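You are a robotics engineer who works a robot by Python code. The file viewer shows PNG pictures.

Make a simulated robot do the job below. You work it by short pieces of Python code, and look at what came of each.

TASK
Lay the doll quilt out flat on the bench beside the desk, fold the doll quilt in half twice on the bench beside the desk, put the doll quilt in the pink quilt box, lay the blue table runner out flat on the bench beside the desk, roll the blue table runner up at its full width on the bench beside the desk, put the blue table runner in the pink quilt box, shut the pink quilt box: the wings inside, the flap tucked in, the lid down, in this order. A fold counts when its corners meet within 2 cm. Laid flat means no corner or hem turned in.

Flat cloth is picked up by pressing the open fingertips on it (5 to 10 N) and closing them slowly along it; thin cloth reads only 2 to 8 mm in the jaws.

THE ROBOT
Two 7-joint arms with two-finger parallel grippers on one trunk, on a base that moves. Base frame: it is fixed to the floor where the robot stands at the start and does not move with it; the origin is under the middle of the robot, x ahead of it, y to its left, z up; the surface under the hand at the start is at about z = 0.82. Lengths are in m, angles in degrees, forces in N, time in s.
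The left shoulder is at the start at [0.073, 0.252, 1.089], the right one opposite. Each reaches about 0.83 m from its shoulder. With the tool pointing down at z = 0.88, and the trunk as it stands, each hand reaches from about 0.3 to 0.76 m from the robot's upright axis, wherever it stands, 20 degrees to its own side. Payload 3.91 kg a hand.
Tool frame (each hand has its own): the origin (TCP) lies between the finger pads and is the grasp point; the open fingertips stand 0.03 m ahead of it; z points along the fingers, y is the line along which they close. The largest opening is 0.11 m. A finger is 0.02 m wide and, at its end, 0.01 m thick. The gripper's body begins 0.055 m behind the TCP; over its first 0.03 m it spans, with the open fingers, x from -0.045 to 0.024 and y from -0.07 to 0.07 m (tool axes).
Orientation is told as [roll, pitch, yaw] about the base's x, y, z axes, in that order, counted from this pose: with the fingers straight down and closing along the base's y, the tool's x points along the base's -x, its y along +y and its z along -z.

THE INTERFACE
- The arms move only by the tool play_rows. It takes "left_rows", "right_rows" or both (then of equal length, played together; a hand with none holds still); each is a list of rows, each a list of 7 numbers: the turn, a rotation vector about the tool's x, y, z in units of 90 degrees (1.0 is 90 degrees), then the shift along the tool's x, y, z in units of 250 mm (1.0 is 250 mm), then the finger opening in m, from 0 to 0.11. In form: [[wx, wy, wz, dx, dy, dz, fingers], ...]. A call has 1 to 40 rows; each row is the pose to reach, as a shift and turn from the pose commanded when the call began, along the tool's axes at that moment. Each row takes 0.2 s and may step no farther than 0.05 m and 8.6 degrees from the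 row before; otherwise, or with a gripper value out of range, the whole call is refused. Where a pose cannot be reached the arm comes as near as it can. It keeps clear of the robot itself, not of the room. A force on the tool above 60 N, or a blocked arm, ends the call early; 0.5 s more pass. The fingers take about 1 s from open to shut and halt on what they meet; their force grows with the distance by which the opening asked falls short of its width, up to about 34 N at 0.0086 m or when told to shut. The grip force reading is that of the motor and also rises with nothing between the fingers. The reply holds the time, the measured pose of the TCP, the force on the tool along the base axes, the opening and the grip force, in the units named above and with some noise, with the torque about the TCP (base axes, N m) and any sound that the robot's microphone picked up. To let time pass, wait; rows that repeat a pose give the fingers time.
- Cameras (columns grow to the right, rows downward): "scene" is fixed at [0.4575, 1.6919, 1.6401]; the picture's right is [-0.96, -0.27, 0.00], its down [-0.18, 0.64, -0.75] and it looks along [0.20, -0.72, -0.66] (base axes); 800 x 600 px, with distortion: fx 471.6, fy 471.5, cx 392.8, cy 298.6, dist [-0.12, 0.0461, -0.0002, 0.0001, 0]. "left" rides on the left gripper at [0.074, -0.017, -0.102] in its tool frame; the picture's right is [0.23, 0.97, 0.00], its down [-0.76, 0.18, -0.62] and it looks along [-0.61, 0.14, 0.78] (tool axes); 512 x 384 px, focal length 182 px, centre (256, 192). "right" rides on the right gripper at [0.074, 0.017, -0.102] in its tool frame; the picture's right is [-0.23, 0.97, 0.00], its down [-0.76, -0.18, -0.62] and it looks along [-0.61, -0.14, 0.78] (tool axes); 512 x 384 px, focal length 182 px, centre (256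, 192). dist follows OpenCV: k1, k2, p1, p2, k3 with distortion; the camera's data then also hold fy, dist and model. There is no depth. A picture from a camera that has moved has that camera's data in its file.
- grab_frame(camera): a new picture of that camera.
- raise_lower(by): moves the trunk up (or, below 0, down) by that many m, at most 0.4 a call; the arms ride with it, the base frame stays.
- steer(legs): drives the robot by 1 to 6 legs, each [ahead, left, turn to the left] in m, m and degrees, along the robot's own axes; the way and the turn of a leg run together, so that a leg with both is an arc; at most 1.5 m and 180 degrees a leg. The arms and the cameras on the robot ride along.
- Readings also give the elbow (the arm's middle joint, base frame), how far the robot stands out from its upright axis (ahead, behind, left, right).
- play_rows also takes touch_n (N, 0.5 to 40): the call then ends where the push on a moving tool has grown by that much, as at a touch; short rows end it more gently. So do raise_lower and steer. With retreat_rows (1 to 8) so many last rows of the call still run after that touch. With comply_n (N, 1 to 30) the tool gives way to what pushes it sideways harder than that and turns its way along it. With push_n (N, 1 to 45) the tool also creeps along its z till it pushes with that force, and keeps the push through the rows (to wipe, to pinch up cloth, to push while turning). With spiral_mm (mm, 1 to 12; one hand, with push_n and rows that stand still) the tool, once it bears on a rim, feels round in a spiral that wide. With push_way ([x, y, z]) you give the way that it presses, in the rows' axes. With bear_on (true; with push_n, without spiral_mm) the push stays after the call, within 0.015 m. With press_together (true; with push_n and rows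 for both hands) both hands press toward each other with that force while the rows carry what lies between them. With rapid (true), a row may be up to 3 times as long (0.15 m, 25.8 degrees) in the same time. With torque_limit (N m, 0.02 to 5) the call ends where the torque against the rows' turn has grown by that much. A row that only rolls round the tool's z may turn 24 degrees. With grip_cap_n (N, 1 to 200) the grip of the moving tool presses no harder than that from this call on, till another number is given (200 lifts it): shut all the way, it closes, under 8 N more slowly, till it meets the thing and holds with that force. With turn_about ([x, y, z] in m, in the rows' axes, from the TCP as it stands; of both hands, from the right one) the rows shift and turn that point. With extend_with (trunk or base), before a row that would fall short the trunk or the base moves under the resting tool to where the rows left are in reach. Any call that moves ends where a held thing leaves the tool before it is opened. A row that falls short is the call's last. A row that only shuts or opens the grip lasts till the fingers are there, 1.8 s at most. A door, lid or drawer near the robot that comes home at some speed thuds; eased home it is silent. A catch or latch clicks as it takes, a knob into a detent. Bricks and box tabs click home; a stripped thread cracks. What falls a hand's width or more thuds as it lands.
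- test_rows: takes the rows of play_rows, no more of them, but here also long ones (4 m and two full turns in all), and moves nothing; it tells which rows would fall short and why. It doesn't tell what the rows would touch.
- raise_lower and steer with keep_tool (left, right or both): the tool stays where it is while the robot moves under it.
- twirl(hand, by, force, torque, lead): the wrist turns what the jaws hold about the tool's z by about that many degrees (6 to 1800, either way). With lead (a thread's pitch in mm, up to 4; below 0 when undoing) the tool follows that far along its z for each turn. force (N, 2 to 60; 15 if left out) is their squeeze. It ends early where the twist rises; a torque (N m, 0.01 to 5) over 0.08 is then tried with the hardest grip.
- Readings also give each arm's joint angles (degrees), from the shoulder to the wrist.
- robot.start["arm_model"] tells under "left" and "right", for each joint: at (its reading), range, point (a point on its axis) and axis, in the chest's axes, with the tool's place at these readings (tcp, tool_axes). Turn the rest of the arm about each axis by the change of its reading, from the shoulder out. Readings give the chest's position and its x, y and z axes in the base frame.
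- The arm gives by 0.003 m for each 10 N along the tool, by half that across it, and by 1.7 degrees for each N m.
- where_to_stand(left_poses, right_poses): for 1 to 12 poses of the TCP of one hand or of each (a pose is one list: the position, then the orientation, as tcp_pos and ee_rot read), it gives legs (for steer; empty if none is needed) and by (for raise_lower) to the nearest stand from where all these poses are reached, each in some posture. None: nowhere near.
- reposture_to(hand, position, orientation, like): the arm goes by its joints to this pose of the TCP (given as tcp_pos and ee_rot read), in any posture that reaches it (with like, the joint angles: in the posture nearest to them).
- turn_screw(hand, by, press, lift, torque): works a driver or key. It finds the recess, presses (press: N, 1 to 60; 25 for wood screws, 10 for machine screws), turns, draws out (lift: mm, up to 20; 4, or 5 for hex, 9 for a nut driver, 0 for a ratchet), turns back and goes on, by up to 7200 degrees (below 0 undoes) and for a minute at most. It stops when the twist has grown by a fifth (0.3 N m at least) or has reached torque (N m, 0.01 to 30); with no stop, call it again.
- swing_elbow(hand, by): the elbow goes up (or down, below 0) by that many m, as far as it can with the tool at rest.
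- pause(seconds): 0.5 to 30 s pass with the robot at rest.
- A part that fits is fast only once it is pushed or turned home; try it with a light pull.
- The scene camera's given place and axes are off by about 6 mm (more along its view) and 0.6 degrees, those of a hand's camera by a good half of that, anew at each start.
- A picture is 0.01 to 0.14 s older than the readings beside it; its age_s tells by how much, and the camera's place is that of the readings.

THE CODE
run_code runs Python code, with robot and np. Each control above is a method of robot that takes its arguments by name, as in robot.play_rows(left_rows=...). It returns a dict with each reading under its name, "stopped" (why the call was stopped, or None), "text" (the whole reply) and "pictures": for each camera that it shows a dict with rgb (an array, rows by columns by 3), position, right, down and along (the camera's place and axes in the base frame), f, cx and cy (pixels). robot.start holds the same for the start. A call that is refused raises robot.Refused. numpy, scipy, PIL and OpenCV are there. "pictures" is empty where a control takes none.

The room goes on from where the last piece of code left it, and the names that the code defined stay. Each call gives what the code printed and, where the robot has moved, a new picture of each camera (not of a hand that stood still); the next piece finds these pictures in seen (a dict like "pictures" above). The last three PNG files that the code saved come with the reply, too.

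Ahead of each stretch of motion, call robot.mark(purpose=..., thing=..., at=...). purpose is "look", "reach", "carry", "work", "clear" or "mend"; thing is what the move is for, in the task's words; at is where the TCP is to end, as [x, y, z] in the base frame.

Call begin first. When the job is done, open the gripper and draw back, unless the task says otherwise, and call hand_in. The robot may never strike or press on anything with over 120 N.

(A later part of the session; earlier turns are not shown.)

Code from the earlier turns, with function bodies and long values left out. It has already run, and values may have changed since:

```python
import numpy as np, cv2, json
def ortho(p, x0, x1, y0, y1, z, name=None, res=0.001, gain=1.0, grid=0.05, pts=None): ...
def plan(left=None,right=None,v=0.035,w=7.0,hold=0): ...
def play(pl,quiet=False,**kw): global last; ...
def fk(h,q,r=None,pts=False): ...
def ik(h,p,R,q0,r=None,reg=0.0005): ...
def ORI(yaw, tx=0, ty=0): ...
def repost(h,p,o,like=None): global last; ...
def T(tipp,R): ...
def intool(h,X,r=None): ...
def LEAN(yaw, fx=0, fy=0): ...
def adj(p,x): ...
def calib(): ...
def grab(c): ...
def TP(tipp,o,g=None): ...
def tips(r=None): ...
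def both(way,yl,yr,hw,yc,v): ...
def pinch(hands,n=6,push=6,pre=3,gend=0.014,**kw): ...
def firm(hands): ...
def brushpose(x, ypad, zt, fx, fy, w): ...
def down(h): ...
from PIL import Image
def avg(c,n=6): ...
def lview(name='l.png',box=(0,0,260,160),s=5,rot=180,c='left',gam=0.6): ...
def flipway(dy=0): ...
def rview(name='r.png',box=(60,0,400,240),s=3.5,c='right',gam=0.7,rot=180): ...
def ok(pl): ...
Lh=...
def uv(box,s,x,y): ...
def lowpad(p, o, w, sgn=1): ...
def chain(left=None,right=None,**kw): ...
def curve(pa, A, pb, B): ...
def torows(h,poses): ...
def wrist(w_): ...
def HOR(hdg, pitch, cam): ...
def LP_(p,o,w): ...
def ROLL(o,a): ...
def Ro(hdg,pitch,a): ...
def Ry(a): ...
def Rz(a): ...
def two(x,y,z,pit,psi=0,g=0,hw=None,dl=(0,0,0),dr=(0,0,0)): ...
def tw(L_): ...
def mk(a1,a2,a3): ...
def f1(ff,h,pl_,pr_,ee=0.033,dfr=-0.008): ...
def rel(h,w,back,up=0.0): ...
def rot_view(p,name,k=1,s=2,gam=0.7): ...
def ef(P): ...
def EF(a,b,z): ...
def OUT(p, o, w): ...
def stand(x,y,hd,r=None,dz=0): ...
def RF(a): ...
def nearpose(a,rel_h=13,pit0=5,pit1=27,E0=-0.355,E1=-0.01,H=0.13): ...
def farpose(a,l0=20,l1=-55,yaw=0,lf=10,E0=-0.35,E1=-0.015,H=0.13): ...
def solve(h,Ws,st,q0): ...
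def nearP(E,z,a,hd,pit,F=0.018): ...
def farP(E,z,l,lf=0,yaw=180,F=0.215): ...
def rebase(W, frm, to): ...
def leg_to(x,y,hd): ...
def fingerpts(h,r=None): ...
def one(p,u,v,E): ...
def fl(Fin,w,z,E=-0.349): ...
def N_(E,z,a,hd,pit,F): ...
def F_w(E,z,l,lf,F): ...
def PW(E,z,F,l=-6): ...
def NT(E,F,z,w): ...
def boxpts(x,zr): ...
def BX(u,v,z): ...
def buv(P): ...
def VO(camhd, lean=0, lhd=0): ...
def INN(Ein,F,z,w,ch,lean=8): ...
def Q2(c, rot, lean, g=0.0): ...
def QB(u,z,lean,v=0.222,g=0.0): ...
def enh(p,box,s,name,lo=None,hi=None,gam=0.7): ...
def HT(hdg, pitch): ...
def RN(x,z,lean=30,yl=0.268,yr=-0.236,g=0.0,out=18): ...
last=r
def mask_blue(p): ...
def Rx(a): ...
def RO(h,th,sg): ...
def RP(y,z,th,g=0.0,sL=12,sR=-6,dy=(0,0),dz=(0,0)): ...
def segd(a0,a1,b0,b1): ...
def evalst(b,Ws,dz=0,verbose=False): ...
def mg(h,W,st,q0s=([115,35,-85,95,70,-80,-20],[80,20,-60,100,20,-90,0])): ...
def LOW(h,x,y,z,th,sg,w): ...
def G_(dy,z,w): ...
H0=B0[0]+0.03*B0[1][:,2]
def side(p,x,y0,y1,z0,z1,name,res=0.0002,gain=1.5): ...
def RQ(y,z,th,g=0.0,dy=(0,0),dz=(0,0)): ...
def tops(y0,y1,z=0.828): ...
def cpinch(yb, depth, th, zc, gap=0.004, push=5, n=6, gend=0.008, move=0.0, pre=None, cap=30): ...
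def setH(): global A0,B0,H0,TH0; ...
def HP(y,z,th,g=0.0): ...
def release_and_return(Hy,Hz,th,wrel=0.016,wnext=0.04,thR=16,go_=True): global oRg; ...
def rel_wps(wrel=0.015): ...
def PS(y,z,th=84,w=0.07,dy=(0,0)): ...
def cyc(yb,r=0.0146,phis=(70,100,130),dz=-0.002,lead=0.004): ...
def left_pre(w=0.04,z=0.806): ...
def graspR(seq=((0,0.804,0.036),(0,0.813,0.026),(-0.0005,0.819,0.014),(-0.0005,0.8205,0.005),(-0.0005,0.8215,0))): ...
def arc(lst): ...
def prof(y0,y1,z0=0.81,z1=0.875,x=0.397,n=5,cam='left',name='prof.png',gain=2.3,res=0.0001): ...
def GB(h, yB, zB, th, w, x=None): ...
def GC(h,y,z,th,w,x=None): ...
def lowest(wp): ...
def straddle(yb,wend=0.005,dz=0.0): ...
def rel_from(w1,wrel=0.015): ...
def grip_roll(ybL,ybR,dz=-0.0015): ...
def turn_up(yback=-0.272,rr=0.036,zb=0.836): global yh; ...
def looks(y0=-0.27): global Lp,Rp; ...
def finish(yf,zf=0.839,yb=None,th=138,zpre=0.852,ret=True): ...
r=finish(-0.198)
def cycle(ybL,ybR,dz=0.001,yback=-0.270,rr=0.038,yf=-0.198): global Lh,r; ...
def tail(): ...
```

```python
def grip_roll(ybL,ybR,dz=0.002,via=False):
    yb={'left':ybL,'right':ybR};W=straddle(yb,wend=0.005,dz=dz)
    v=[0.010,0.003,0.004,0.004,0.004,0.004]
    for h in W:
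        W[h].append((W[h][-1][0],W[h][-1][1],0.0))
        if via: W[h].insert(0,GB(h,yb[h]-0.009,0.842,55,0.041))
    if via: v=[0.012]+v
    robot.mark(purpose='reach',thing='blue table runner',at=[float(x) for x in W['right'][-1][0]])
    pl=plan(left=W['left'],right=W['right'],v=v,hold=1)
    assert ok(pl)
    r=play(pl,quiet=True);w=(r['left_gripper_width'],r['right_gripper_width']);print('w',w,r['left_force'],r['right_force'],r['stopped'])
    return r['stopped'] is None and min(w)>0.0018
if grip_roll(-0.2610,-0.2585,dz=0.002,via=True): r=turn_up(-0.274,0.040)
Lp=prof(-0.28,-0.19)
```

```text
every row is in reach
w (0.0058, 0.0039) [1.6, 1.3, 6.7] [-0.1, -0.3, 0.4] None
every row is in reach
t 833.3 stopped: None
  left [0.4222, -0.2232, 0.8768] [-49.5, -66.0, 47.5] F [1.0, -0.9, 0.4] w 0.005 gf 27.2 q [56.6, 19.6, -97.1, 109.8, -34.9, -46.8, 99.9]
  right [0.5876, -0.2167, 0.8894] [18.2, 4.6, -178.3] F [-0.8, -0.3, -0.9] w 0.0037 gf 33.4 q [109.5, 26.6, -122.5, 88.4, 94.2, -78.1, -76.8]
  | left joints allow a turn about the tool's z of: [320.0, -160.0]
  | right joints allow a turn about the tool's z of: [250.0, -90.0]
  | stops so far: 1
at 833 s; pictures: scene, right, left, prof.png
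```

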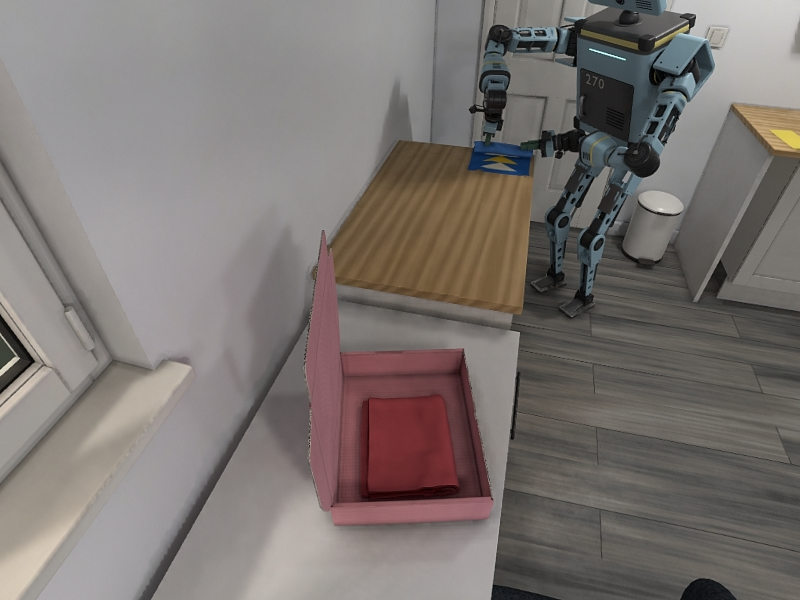

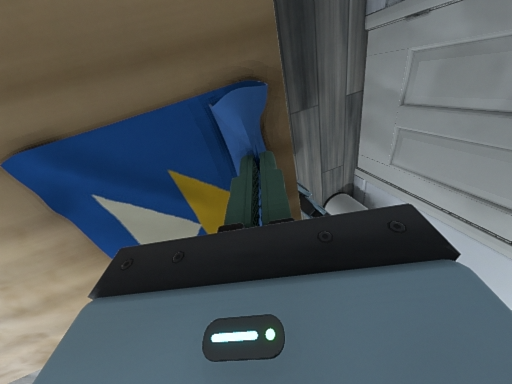

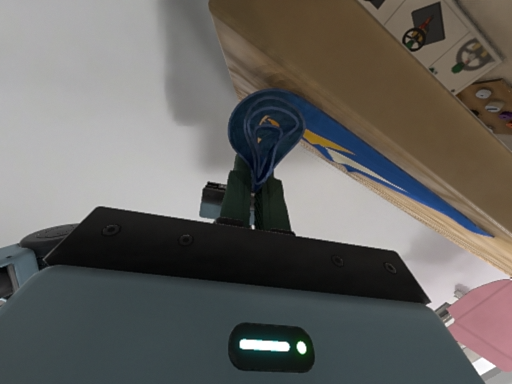

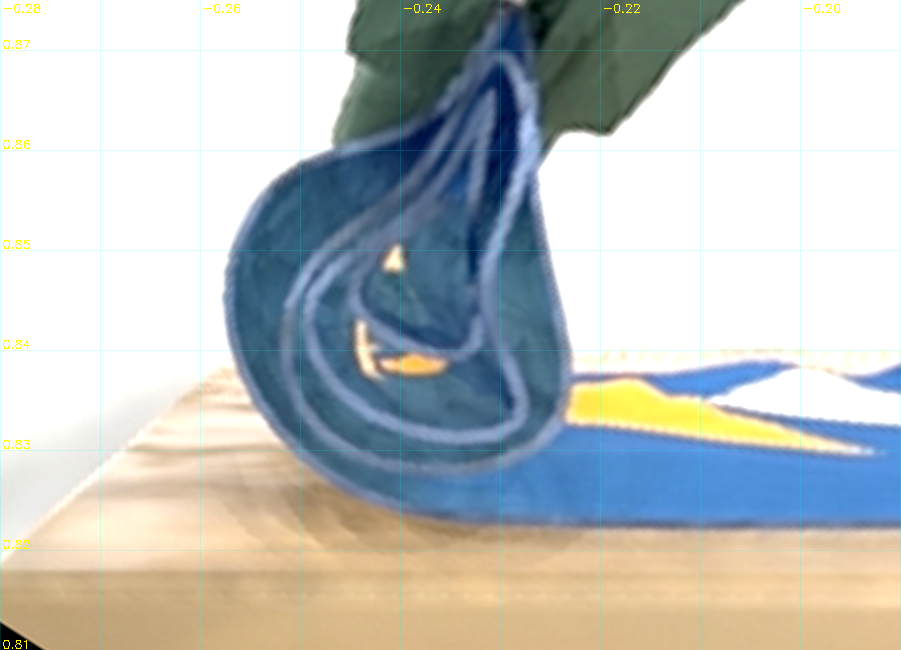

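```python
r=finish(-0.189,yb=-0.236);looks();tail()
```

```text
zf 0.839
every row is in reach
t 839.7 stopped: None
  left [0.4237, -0.2463, 0.8762] [68.1, -51.8, -62.9] F [-0.5, 0.5, 0.0] w 0.0403 gf 0.0 q [62.6, 8.2, -110.5, 106.4, -37.6, -73.9, 58.7]
  right [0.5866, -0.2538, 0.8874] [-35.2, 3.7, 177.4] F [0.0, -0.4, 0.0] w 0.0396 gf 0.1 q [102.3, 62.1, -120.3, 118.8, 44.0, -32.0, -53.2]
  | left joints allow a turn about the tool's z of: [140.0, -150.0]
  | right joints allow a turn about the tool's z of: [250.0, -140.0]
  | stops so far: 1
at 840 s; pictures: scene, right, left, prof.png, tail.png
```

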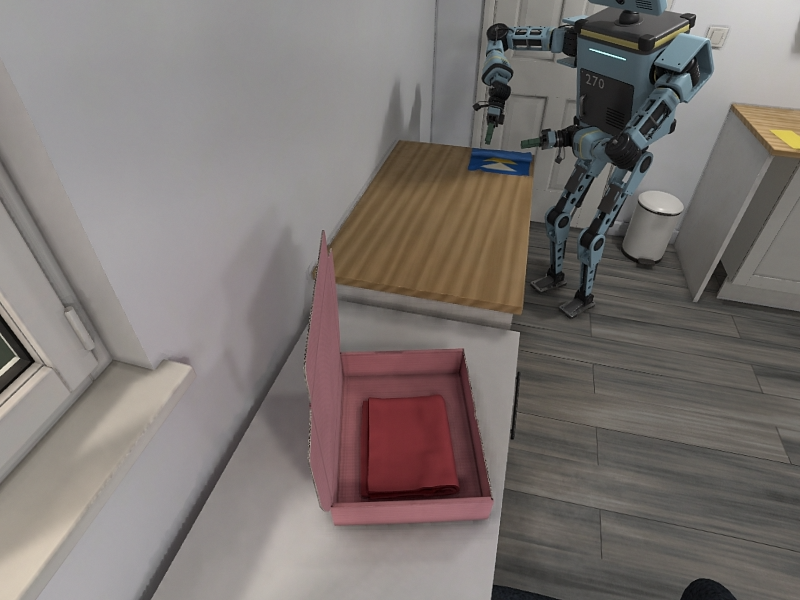

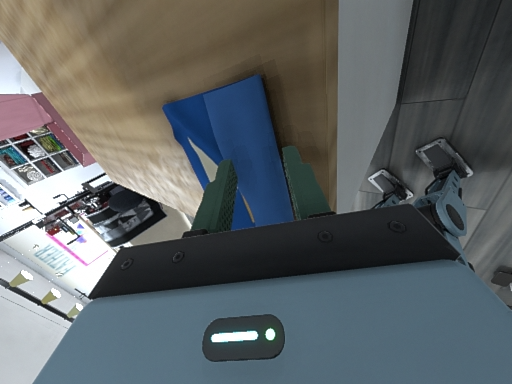

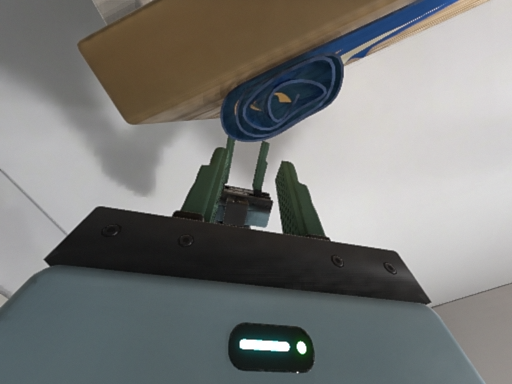

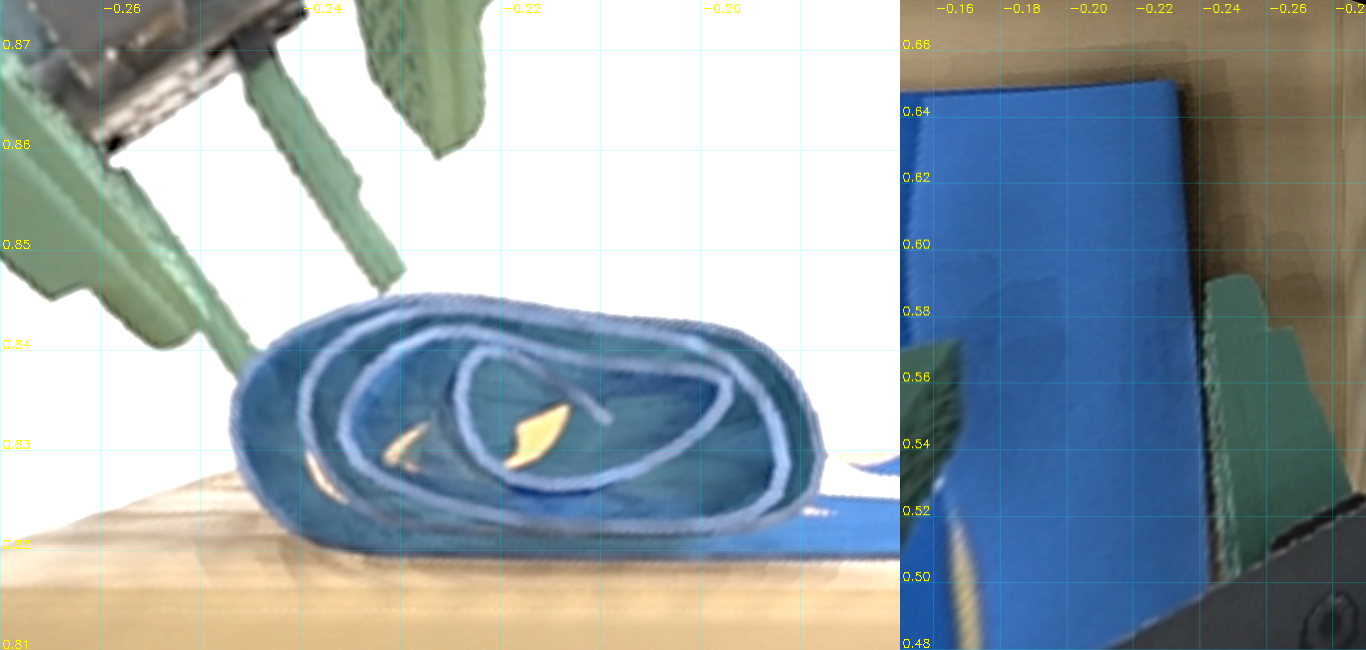

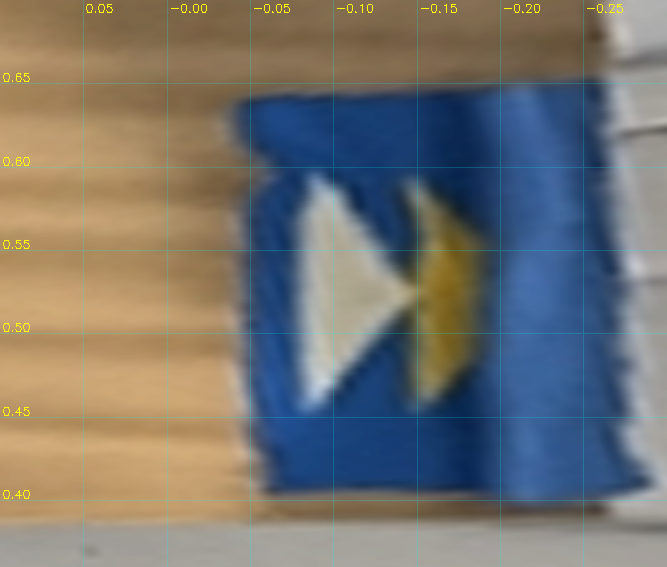

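```python
def cycle(ybL,ybR,dz=0.003,yback=-0.274,rr=0.040,yf=-0.190,via=True,ret=True):
    global r,Lh
    if not grip_roll(ybL,ybR,dz=dz,via=via): looks();return
    r=turn_up(yback,rr);Lh=prof(-0.28,-0.19,name='hang.png',n=2,res=0.00015)
    if min(r['left_gripper_width'],r['right_gripper_width'])<0.0015: print('lost grip');return
    r=finish(yf,zf=0.840,yb=yf-0.055,zpre=0.854,ret=ret);looks();tail()
cycle(-0.2450,-0.2385,dz=0.003,yback=-0.274,rr=0.041,yf=-0.189)
```

```text
every row is in reach
w (0.0031, 0.0022) [-0.3, -0.5, 0.1] [0.9, -0.5, 0.5] None
every row is in reach
t 846.9 stopped: None
  left [0.4225, -0.2247, 0.8802] [-49.6, -65.7, 47.4] F [0.1, 0.0, -0.1] w 0.0028 gf 34.1 q [56.0, 19.6, -96.4, 110.2, -34.2, -46.7, 98.8]
  right [0.5882, -0.215, 0.8919] [17.9, 4.6, -178.2] F [0.0, -0.4, 0.2] w 0.0022 gf 32.2 q [108.4, 26.9, -120.8, 88.1, 93.1, -79.1, -76.9]
  | left joints allow a turn about the tool's z of: [320.0, -160.0]
  | right joints allow a turn about the tool's z of: [250.0, -90.0]
  | stops so far: 1
zf 0.84
every row is in reach
t 853.7 stopped: None
  left [0.4226, -0.2519, 0.8784] [68.2, -52.1, -62.9] F [0.3, 0.0, 0.3] w 0.0398 gf 0.0 q [62.3, 7.1, -110.6, 106.4, -37.6, -75.1, 58.4]
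  right [0.5878, -0.262, 0.8907] [-34.8, 4.0, 177.6] F [-0.5, 0.6, 1.0] w 0.0399 gf 0.1 q [100.7, 64.2, -117.8, 119.9, 45.7, -33.3, -56.3]
  | left joints allow a turn about the tool's z of: [140.0, -150.0]
  | right joints allow a turn about the tool's z of: [250.0, -140.0]
  | stops so far: 1
at 854 s; pictures: scene, right, left, hang.png, prof.png, tail.png
```

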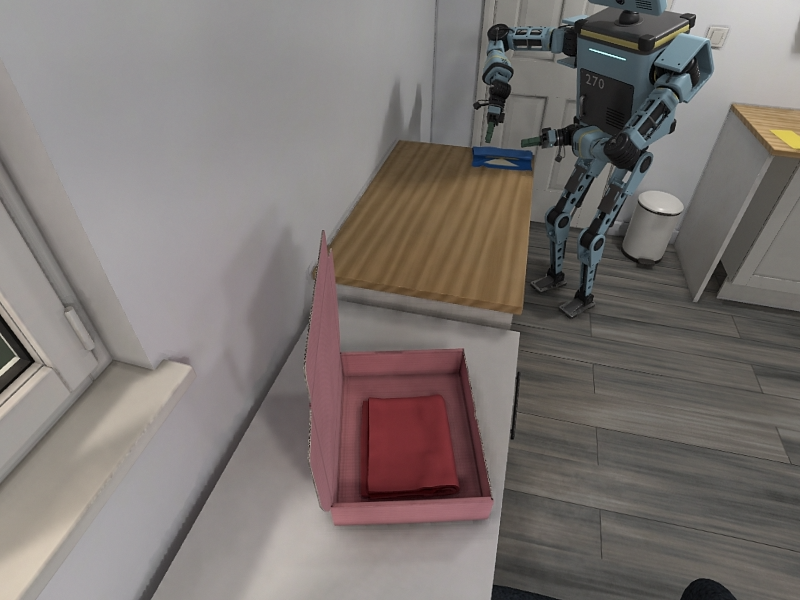

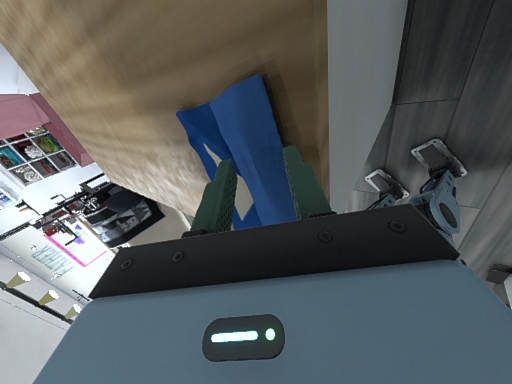

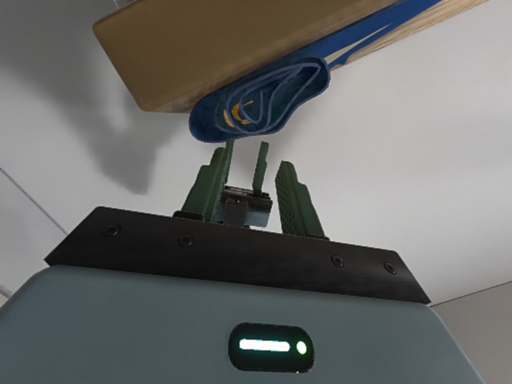

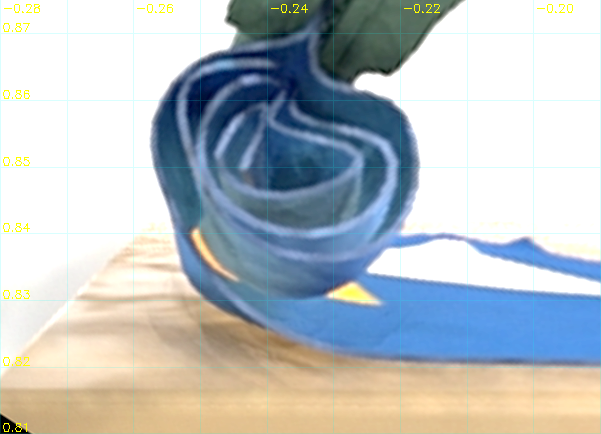

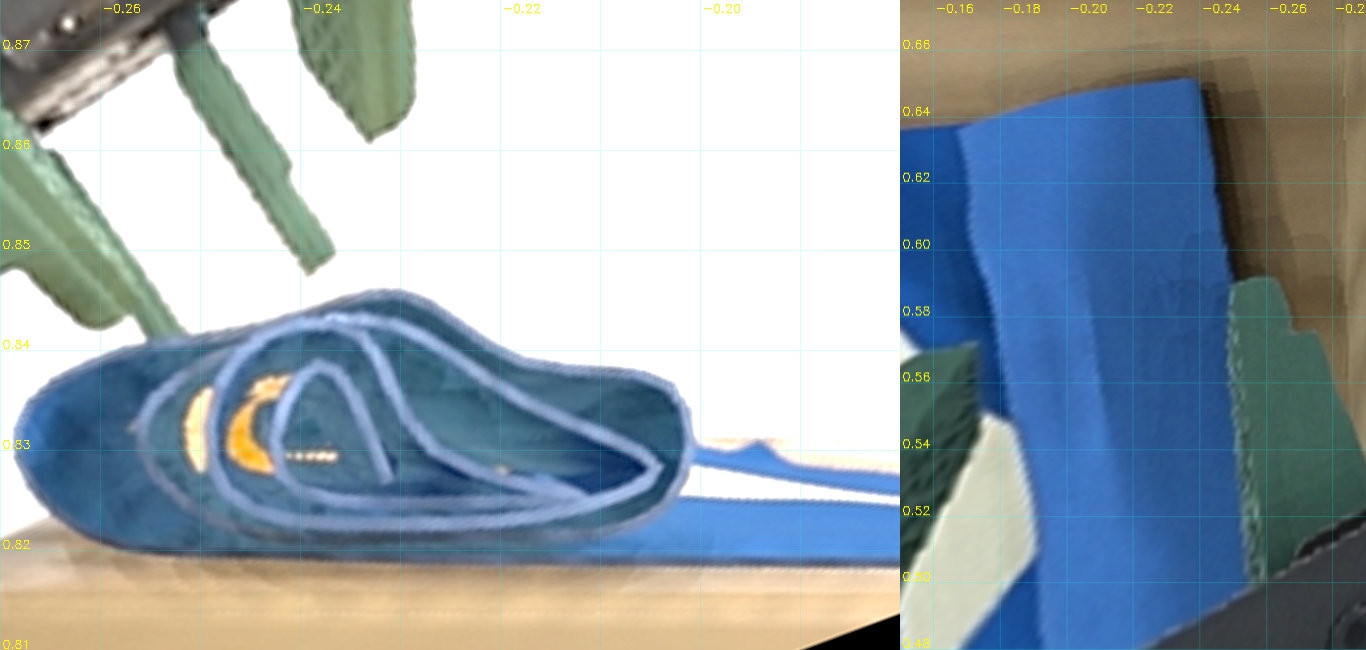

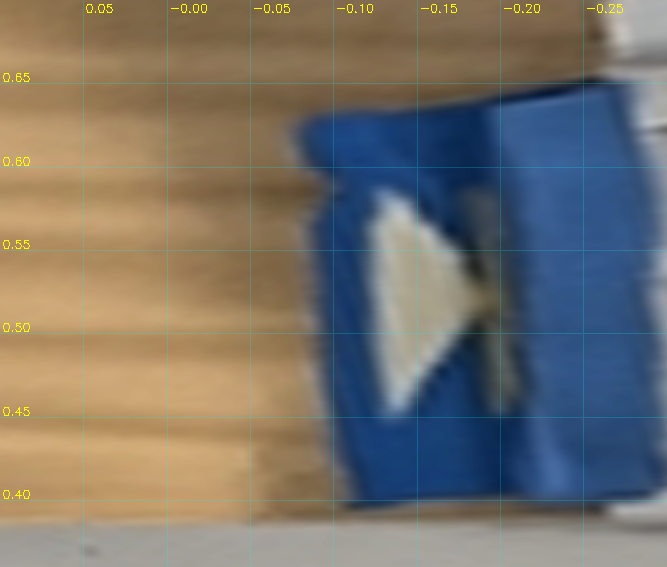

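```python
def deep(yBL,yBR,dz=0.0):
    S=[(-0.002,0.846,64,0.047),(0,0.832+dz,68,0.046),(0.006,0.831+dz,76,0.036),(0.014,0.8315+dz,82,0.025),(0.020,0.833+dz,86,0.016),(0.024,0.834+dz,88,0.008),(0.028,0.834+dz,88,0.0)]
    yb={'left':yBL,'right':yBR}
    W={h:[GB(h,yb[h]+dy,z,th,w) for dy,z,th,w in S] for h in yb}
    robot.mark(purpose='reach',thing='blue table runner',at=[float(x) for x in W['right'][-1][0]])
    pl=plan(left=W['left'],right=W['right'],v=[0.010,0.008,0.004,0.004,0.004,0.004,0.004],hold=1)
    assert ok(pl);return play(pl)
for y,th in((-0.17,138),(-0.16,135),(-0.15,130)):
    print(y,th,robot.test_rows(left_rows=torows('left',[GC('left',-0.22,0.86,100,0),GC('left',y,0.836,th,0)]),right_rows=torows('right',[GC('right',-0.22,0.86,100,0),GC('right',y,0.838,th,0)]))['text'][:150])
r=deep(-0.2555,-0.2505)
Lp=prof(-0.28,-0.19)
```

```text
-0.17 138 right hand would fall short: row 2 (row 2: the arm is stretched; short by 0.004 m and 2.0 degrees; the last pose is in reach with the trunk moved by -
-0.16 135 right hand would fall short: row 2 (row 2: the arm is stretched; short by 0.004 m and 2.0 degrees; the last pose is in reach with the trunk moved by -
-0.15 130 every row is in reach
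every row is in reach
t 856.9 stopped: None
  left [0.4209, -0.2279, 0.852] [6.8, -74.0, -6.6] F [1.9, 1.0, 4.6] w 0.006 gf 32.0 q [58.2, 15.7, -103.7, 105.2, -39.0, -55.1, 87.9]
  right [0.5869, -0.2241, 0.8652] [-1.9, 4.8, -180.0] F [-1.6, -0.6, 0.7] w 0.0125 gf 33.9 q [108.1, 38.2, -123.1, 101.2, 79.0, -58.3, -68.6]
  | left joints allow a turn about the tool's z of: [300.0, -150.0]
  | right joints allow a turn about the tool's z of: [240.0, -100.0]
  | stops so far: 1
at 857 s; pictures: scene, right, left, prof.png
```

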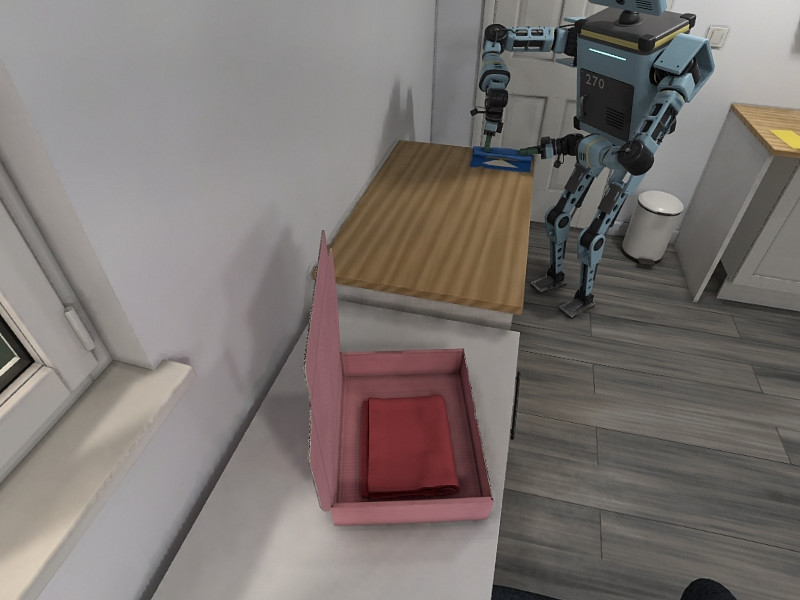

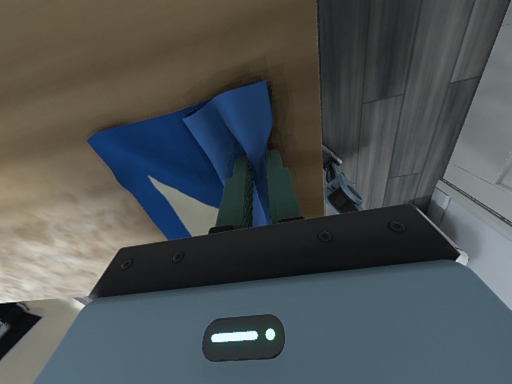

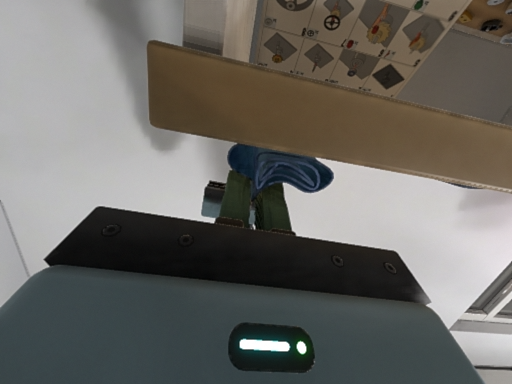

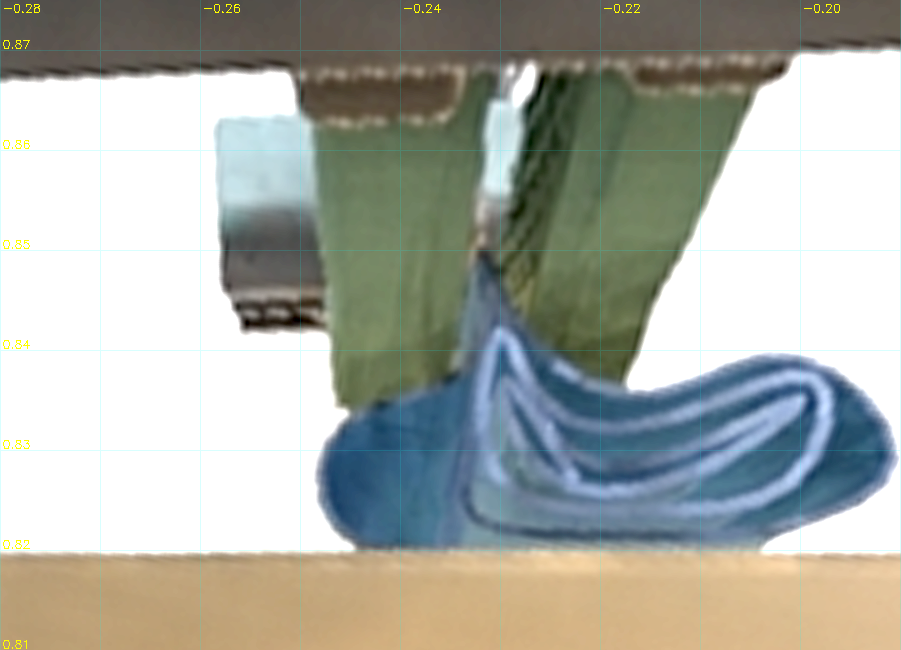

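```python
setH();print(H0)
def shiftL(w,dy): return ((w[0][0]+np.array([0,dy,0]),w[0][1],w[0][2]),w[1])
yh=-0.219
W=[HP(-0.235,0.837,80),HP(-0.250,0.840,74)]+arc([(55,.036,78),(82,.038,92),(108,.039,108)])
W=[shiftL(w,d) for w,d in zip(W,(0.001,0.003,0.005,0.007,0.008))]
robot.mark(purpose='work',thing='blue table runner',at=[float(x) for x in HP(-0.172,0.842,133)[1][0]])
pl=plan(left=[w[0] for w in W],right=[w[1] for w in W],v=0.010,w=7.5)
if ok(pl): r=play(pl)
Lp=prof(-0.26,-0.17)
```

```text
[ 0.59   -0.2225  0.8348]
every row is in reach
t 859.7 stopped: None
  left [0.4233, -0.1997, 0.8766] [-49.5, -65.7, 47.0] F [0.8, -0.1, -0.1] w 0.0049 gf 30.0 q [57.1, 22.7, -95.6, 109.7, -34.3, -43.0, 100.5]
  right [0.5885, -0.1972, 0.8886] [18.3, 4.5, -178.4] F [-0.3, -0.1, -0.3] w 0.0117 gf 33.9 q [108.7, 23.2, -122.4, 83.6, 95.8, -78.1, -78.5]
  | left joints allow a turn about the tool's z of: [320.0, -170.0]
  | right joints allow a turn about the tool's z of: [250.0, -90.0]
  | stops so far: 1
at 860 s; pictures: scene, right, left, prof.png
```

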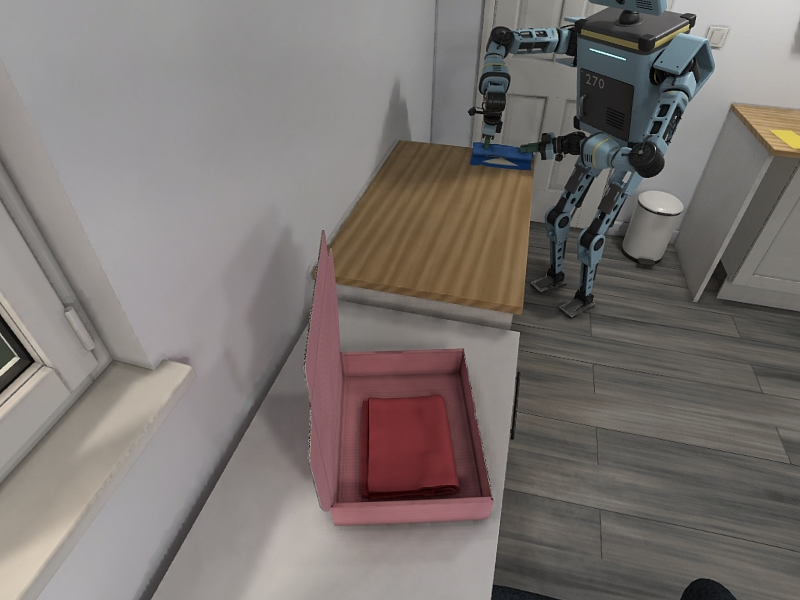

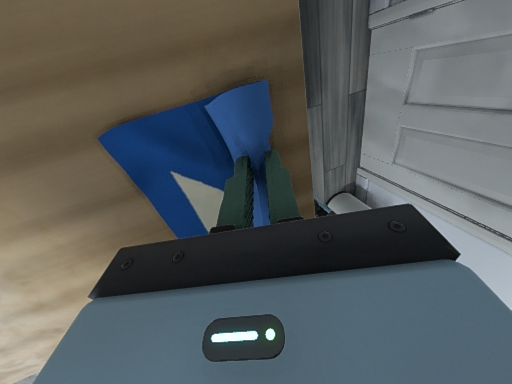

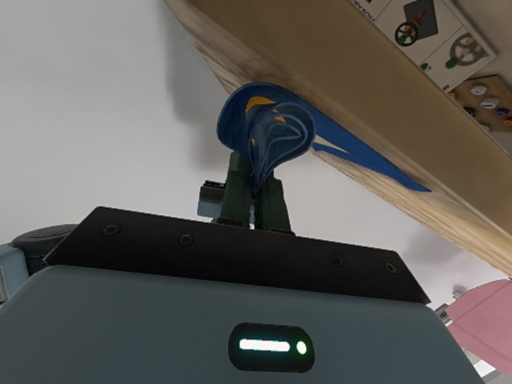

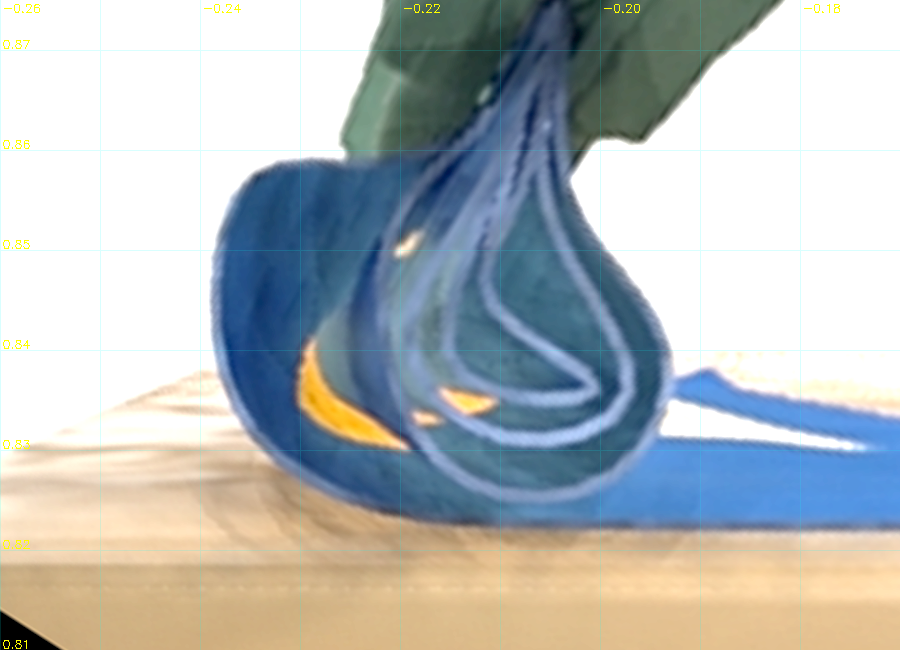

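```python
setH();print(H0,TH0)
W=[HP(H0[1]-0.004,H0[2]+0.004,110),HP(H0[1]-0.030,H0[2]+0.003,118)]
pl=plan(left=[w[0] for w in W],right=[w[1] for w in W],v=0.006,w=7.5)
if ok(pl): r=play(pl)
Lp=prof(-0.28,-0.19)
```

```text
[ 0.59   -0.2069  0.8601] 108.0
every row is in reach
t 861.1 stopped: None
  left [0.4238, -0.2268, 0.8775] [-62.6, -58.1, 58.6] F [0.0, -0.9, -0.5] w 0.0048 gf 29.7 q [53.1, 20.6, -93.2, 109.1, -35.8, -40.6, 107.0]
  right [0.589, -0.223, 0.8902] [28.1, 4.2, -177.6] F [-0.4, -0.6, 0.1] w 0.0117 gf 34.2 q [108.2, 21.5, -124.1, 81.4, 98.6, -85.9, -80.2]
  | left joints allow a turn about the tool's z of: [330.0, -160.0]
  | right joints allow a turn about the tool's z of: [250.0, -90.0]
  | stops so far: 1
at 861 s; pictures: scene, right, left, prof.png
```

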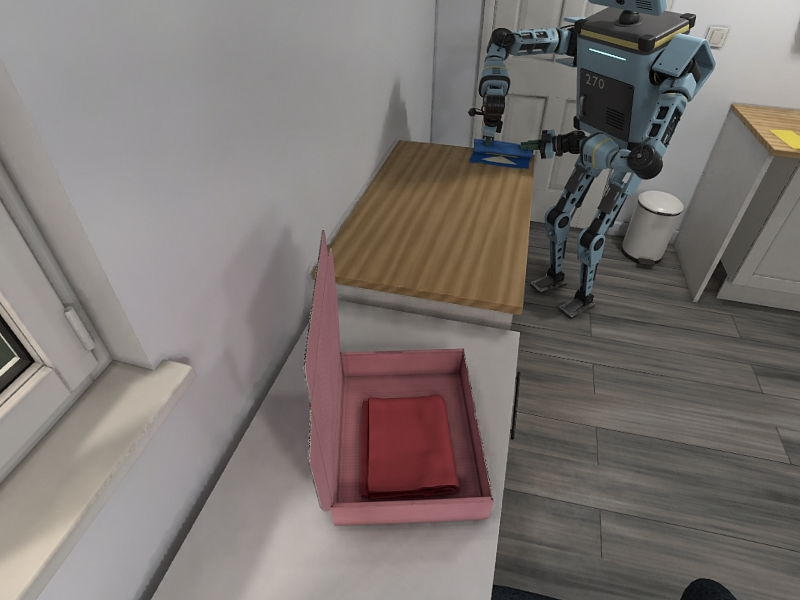

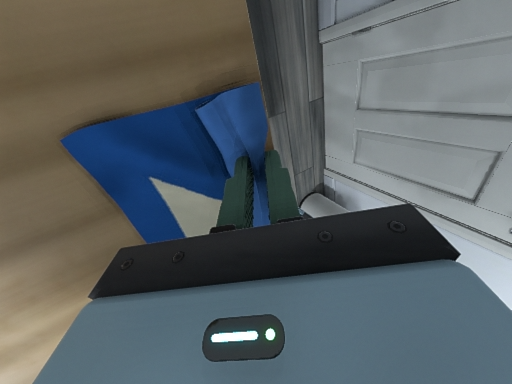

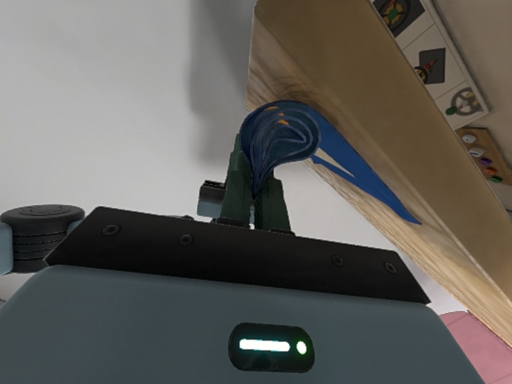

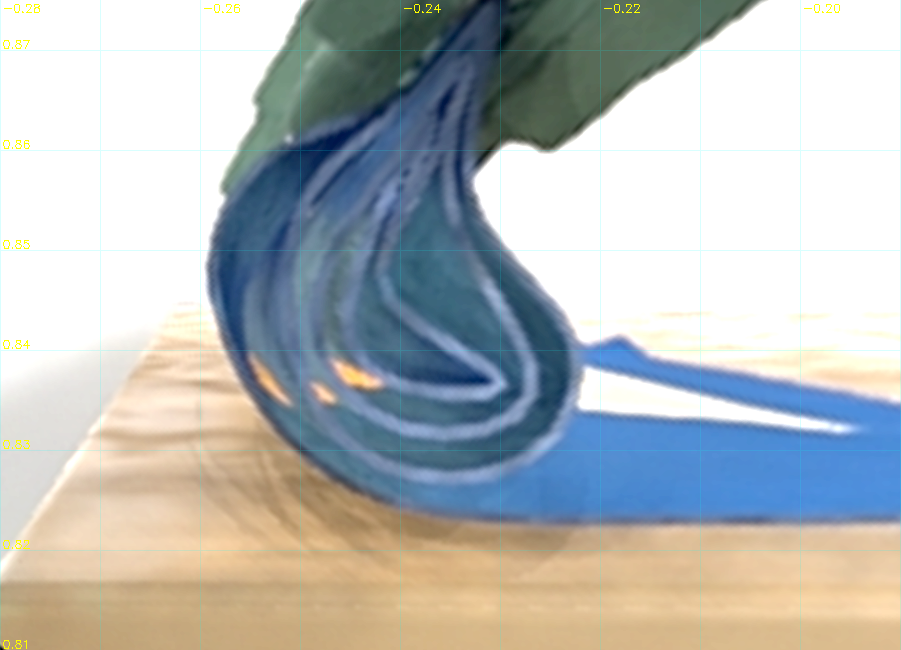

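```python
W=[HP(-0.232,0.857,123),HP(-0.219,0.852,131),HP(-0.204,0.845,138)]
pl=plan(left=[w[0] for w in W],right=[w[1] for w in W],v=0.006,w=7.5)
if ok(pl): r=play(pl)
Lp=prof(-0.27,-0.18)
```

```text
every row is in reach
t 863.6 stopped: None
  left [0.4229, -0.1888, 0.8551] [-76.0, -39.9, 68.9] F [1.4, -0.3, 1.2] w 0.0047 gf 28.9 q [44.2, 24.5, -80.9, 102.7, -43.3, -20.5, 127.4]
  right [0.5871, -0.1816, 0.8653] [48.2, 3.1, -176.2] F [-1.3, 0.6, -0.1] w 0.0059 gf 30.2 q [95.5, -0.7, -128.1, 40.7, 102.8, -105.0, -98.3]
  | left joints allow a turn about the tool's z of: [360.0, -180.0]
  | right joints allow a turn about the tool's z of: [270.0, -70.0]
  | stops so far: 1
at 864 s; pictures: scene, right, left, prof.png
```

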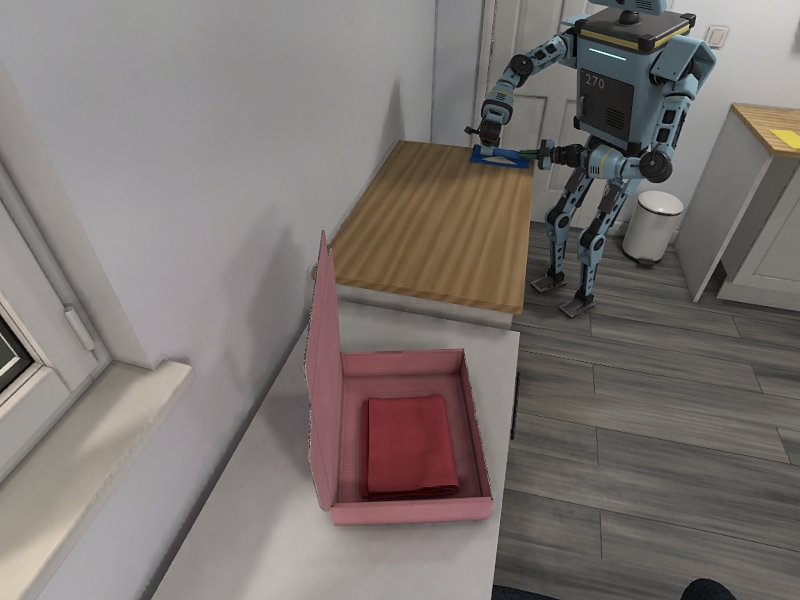

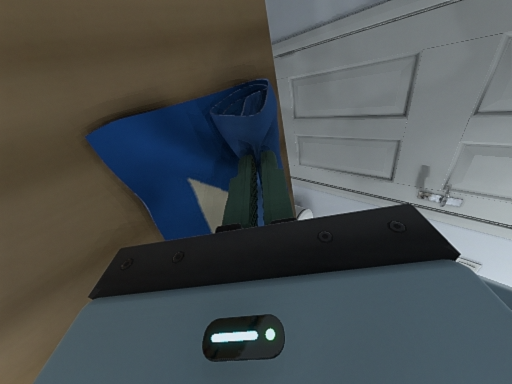

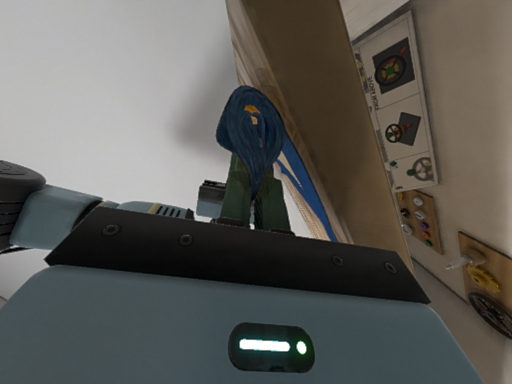

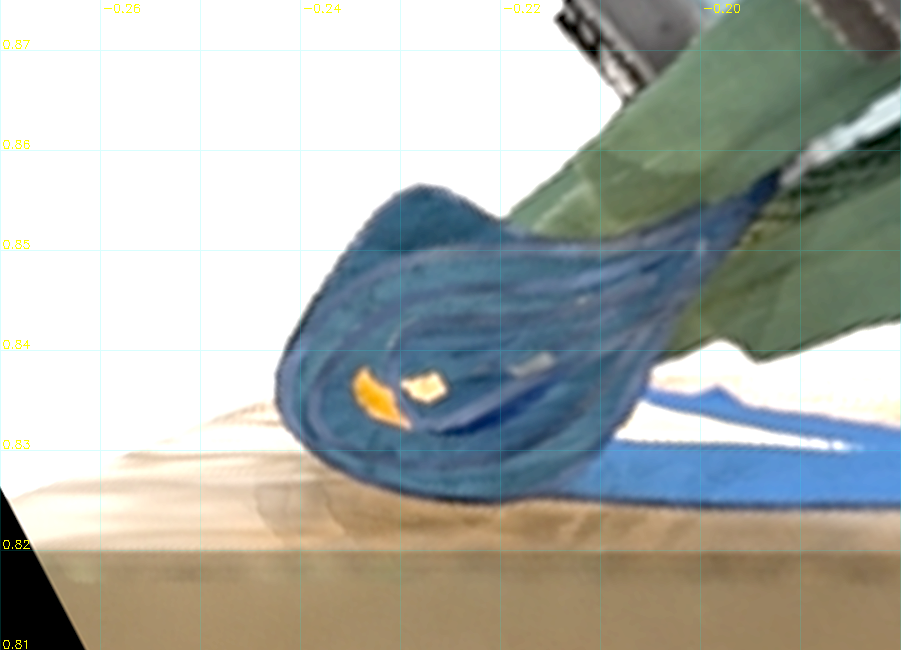

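```python
def release(yf,zf,yb,th=138,zpre=0.856,ret=True,thp=60,wp=0.044,pre=None):
    w0={h:last[h+'_gripper_width'] for h in('left','right')}
    e=HP(yf,zf,th);lo=min(lowest((e[i][0],e[i][1],w0[h]+0.002))[0] for i,h in enumerate(('left','right')))
    if lo<0.8255: zf+=0.8255-lo
    print('zf',zf)
    W=(pre or [])+[HP(yf,zf,th)];out={}
    for i,h in enumerate(('left','right')):
        p,R_,_=W[-1][i];up=R_[:,1]*np.sign(R_[2,1]);a=p+0.03*R_[:,2];wr=w0[h]+0.015;s=(wr-w0[h])/2-0.0005
        o=[w[i] for w in W]+[TP(a+up*s,R_,wr)]
        o+=[TP(a+up*(s+0.001)-R_[:,2]*0.048+[0,0.012,0.002],R_,wr+0.004)] if h=='left' else [TP(a+up*(s+0.002)-R_[:,2]*0.032+[0,0.003,0],R_,wr+0.004)]
        if ret: o+=[GC('left',yf-0.004,0.878,105,0.034,x=0.422) if h=='left' else GC('right',yf-0.006,0.886,100,0.032),GB(h,yb-0.012,zpre,thp,wp)]
        out[h]=o
    pl=plan(left=out['left'],right=out['right'],v=([0.006]*len(W)+[0.003,0.012,0.025,0.025])[:len(out['left'])],w=8.3)
    assert ok(pl);return play(pl)
r=release(-0.198,0.839,-0.246);looks();tail()
```

```text
zf 0.839
every row is in reach
t 868.6 stopped: None
  left [0.4223, -0.2467, 0.8812] [64.0, -56.4, -59.6] F [0.4, 0.1, -0.3] w 0.0446 gf 0.1 q [61.9, 9.0, -108.8, 107.5, -36.7, -72.1, 61.6]
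  right [0.5887, -0.2551, 0.8937] [-30.1, 4.0, 177.9] F [-0.5, 0.0, -0.1] w 0.0438 gf 0.2 q [106.6, 60.0, -122.6, 118.7, 51.9, -36.5, -57.3]
  | left joints allow a turn about the tool's z of: [140.0, -150.0]
  | right joints allow a turn about the tool's z of: [250.0, -130.0]
  | stops so far: 1
at 869 s; pictures: scene, right, left, prof.png, tail.png
```

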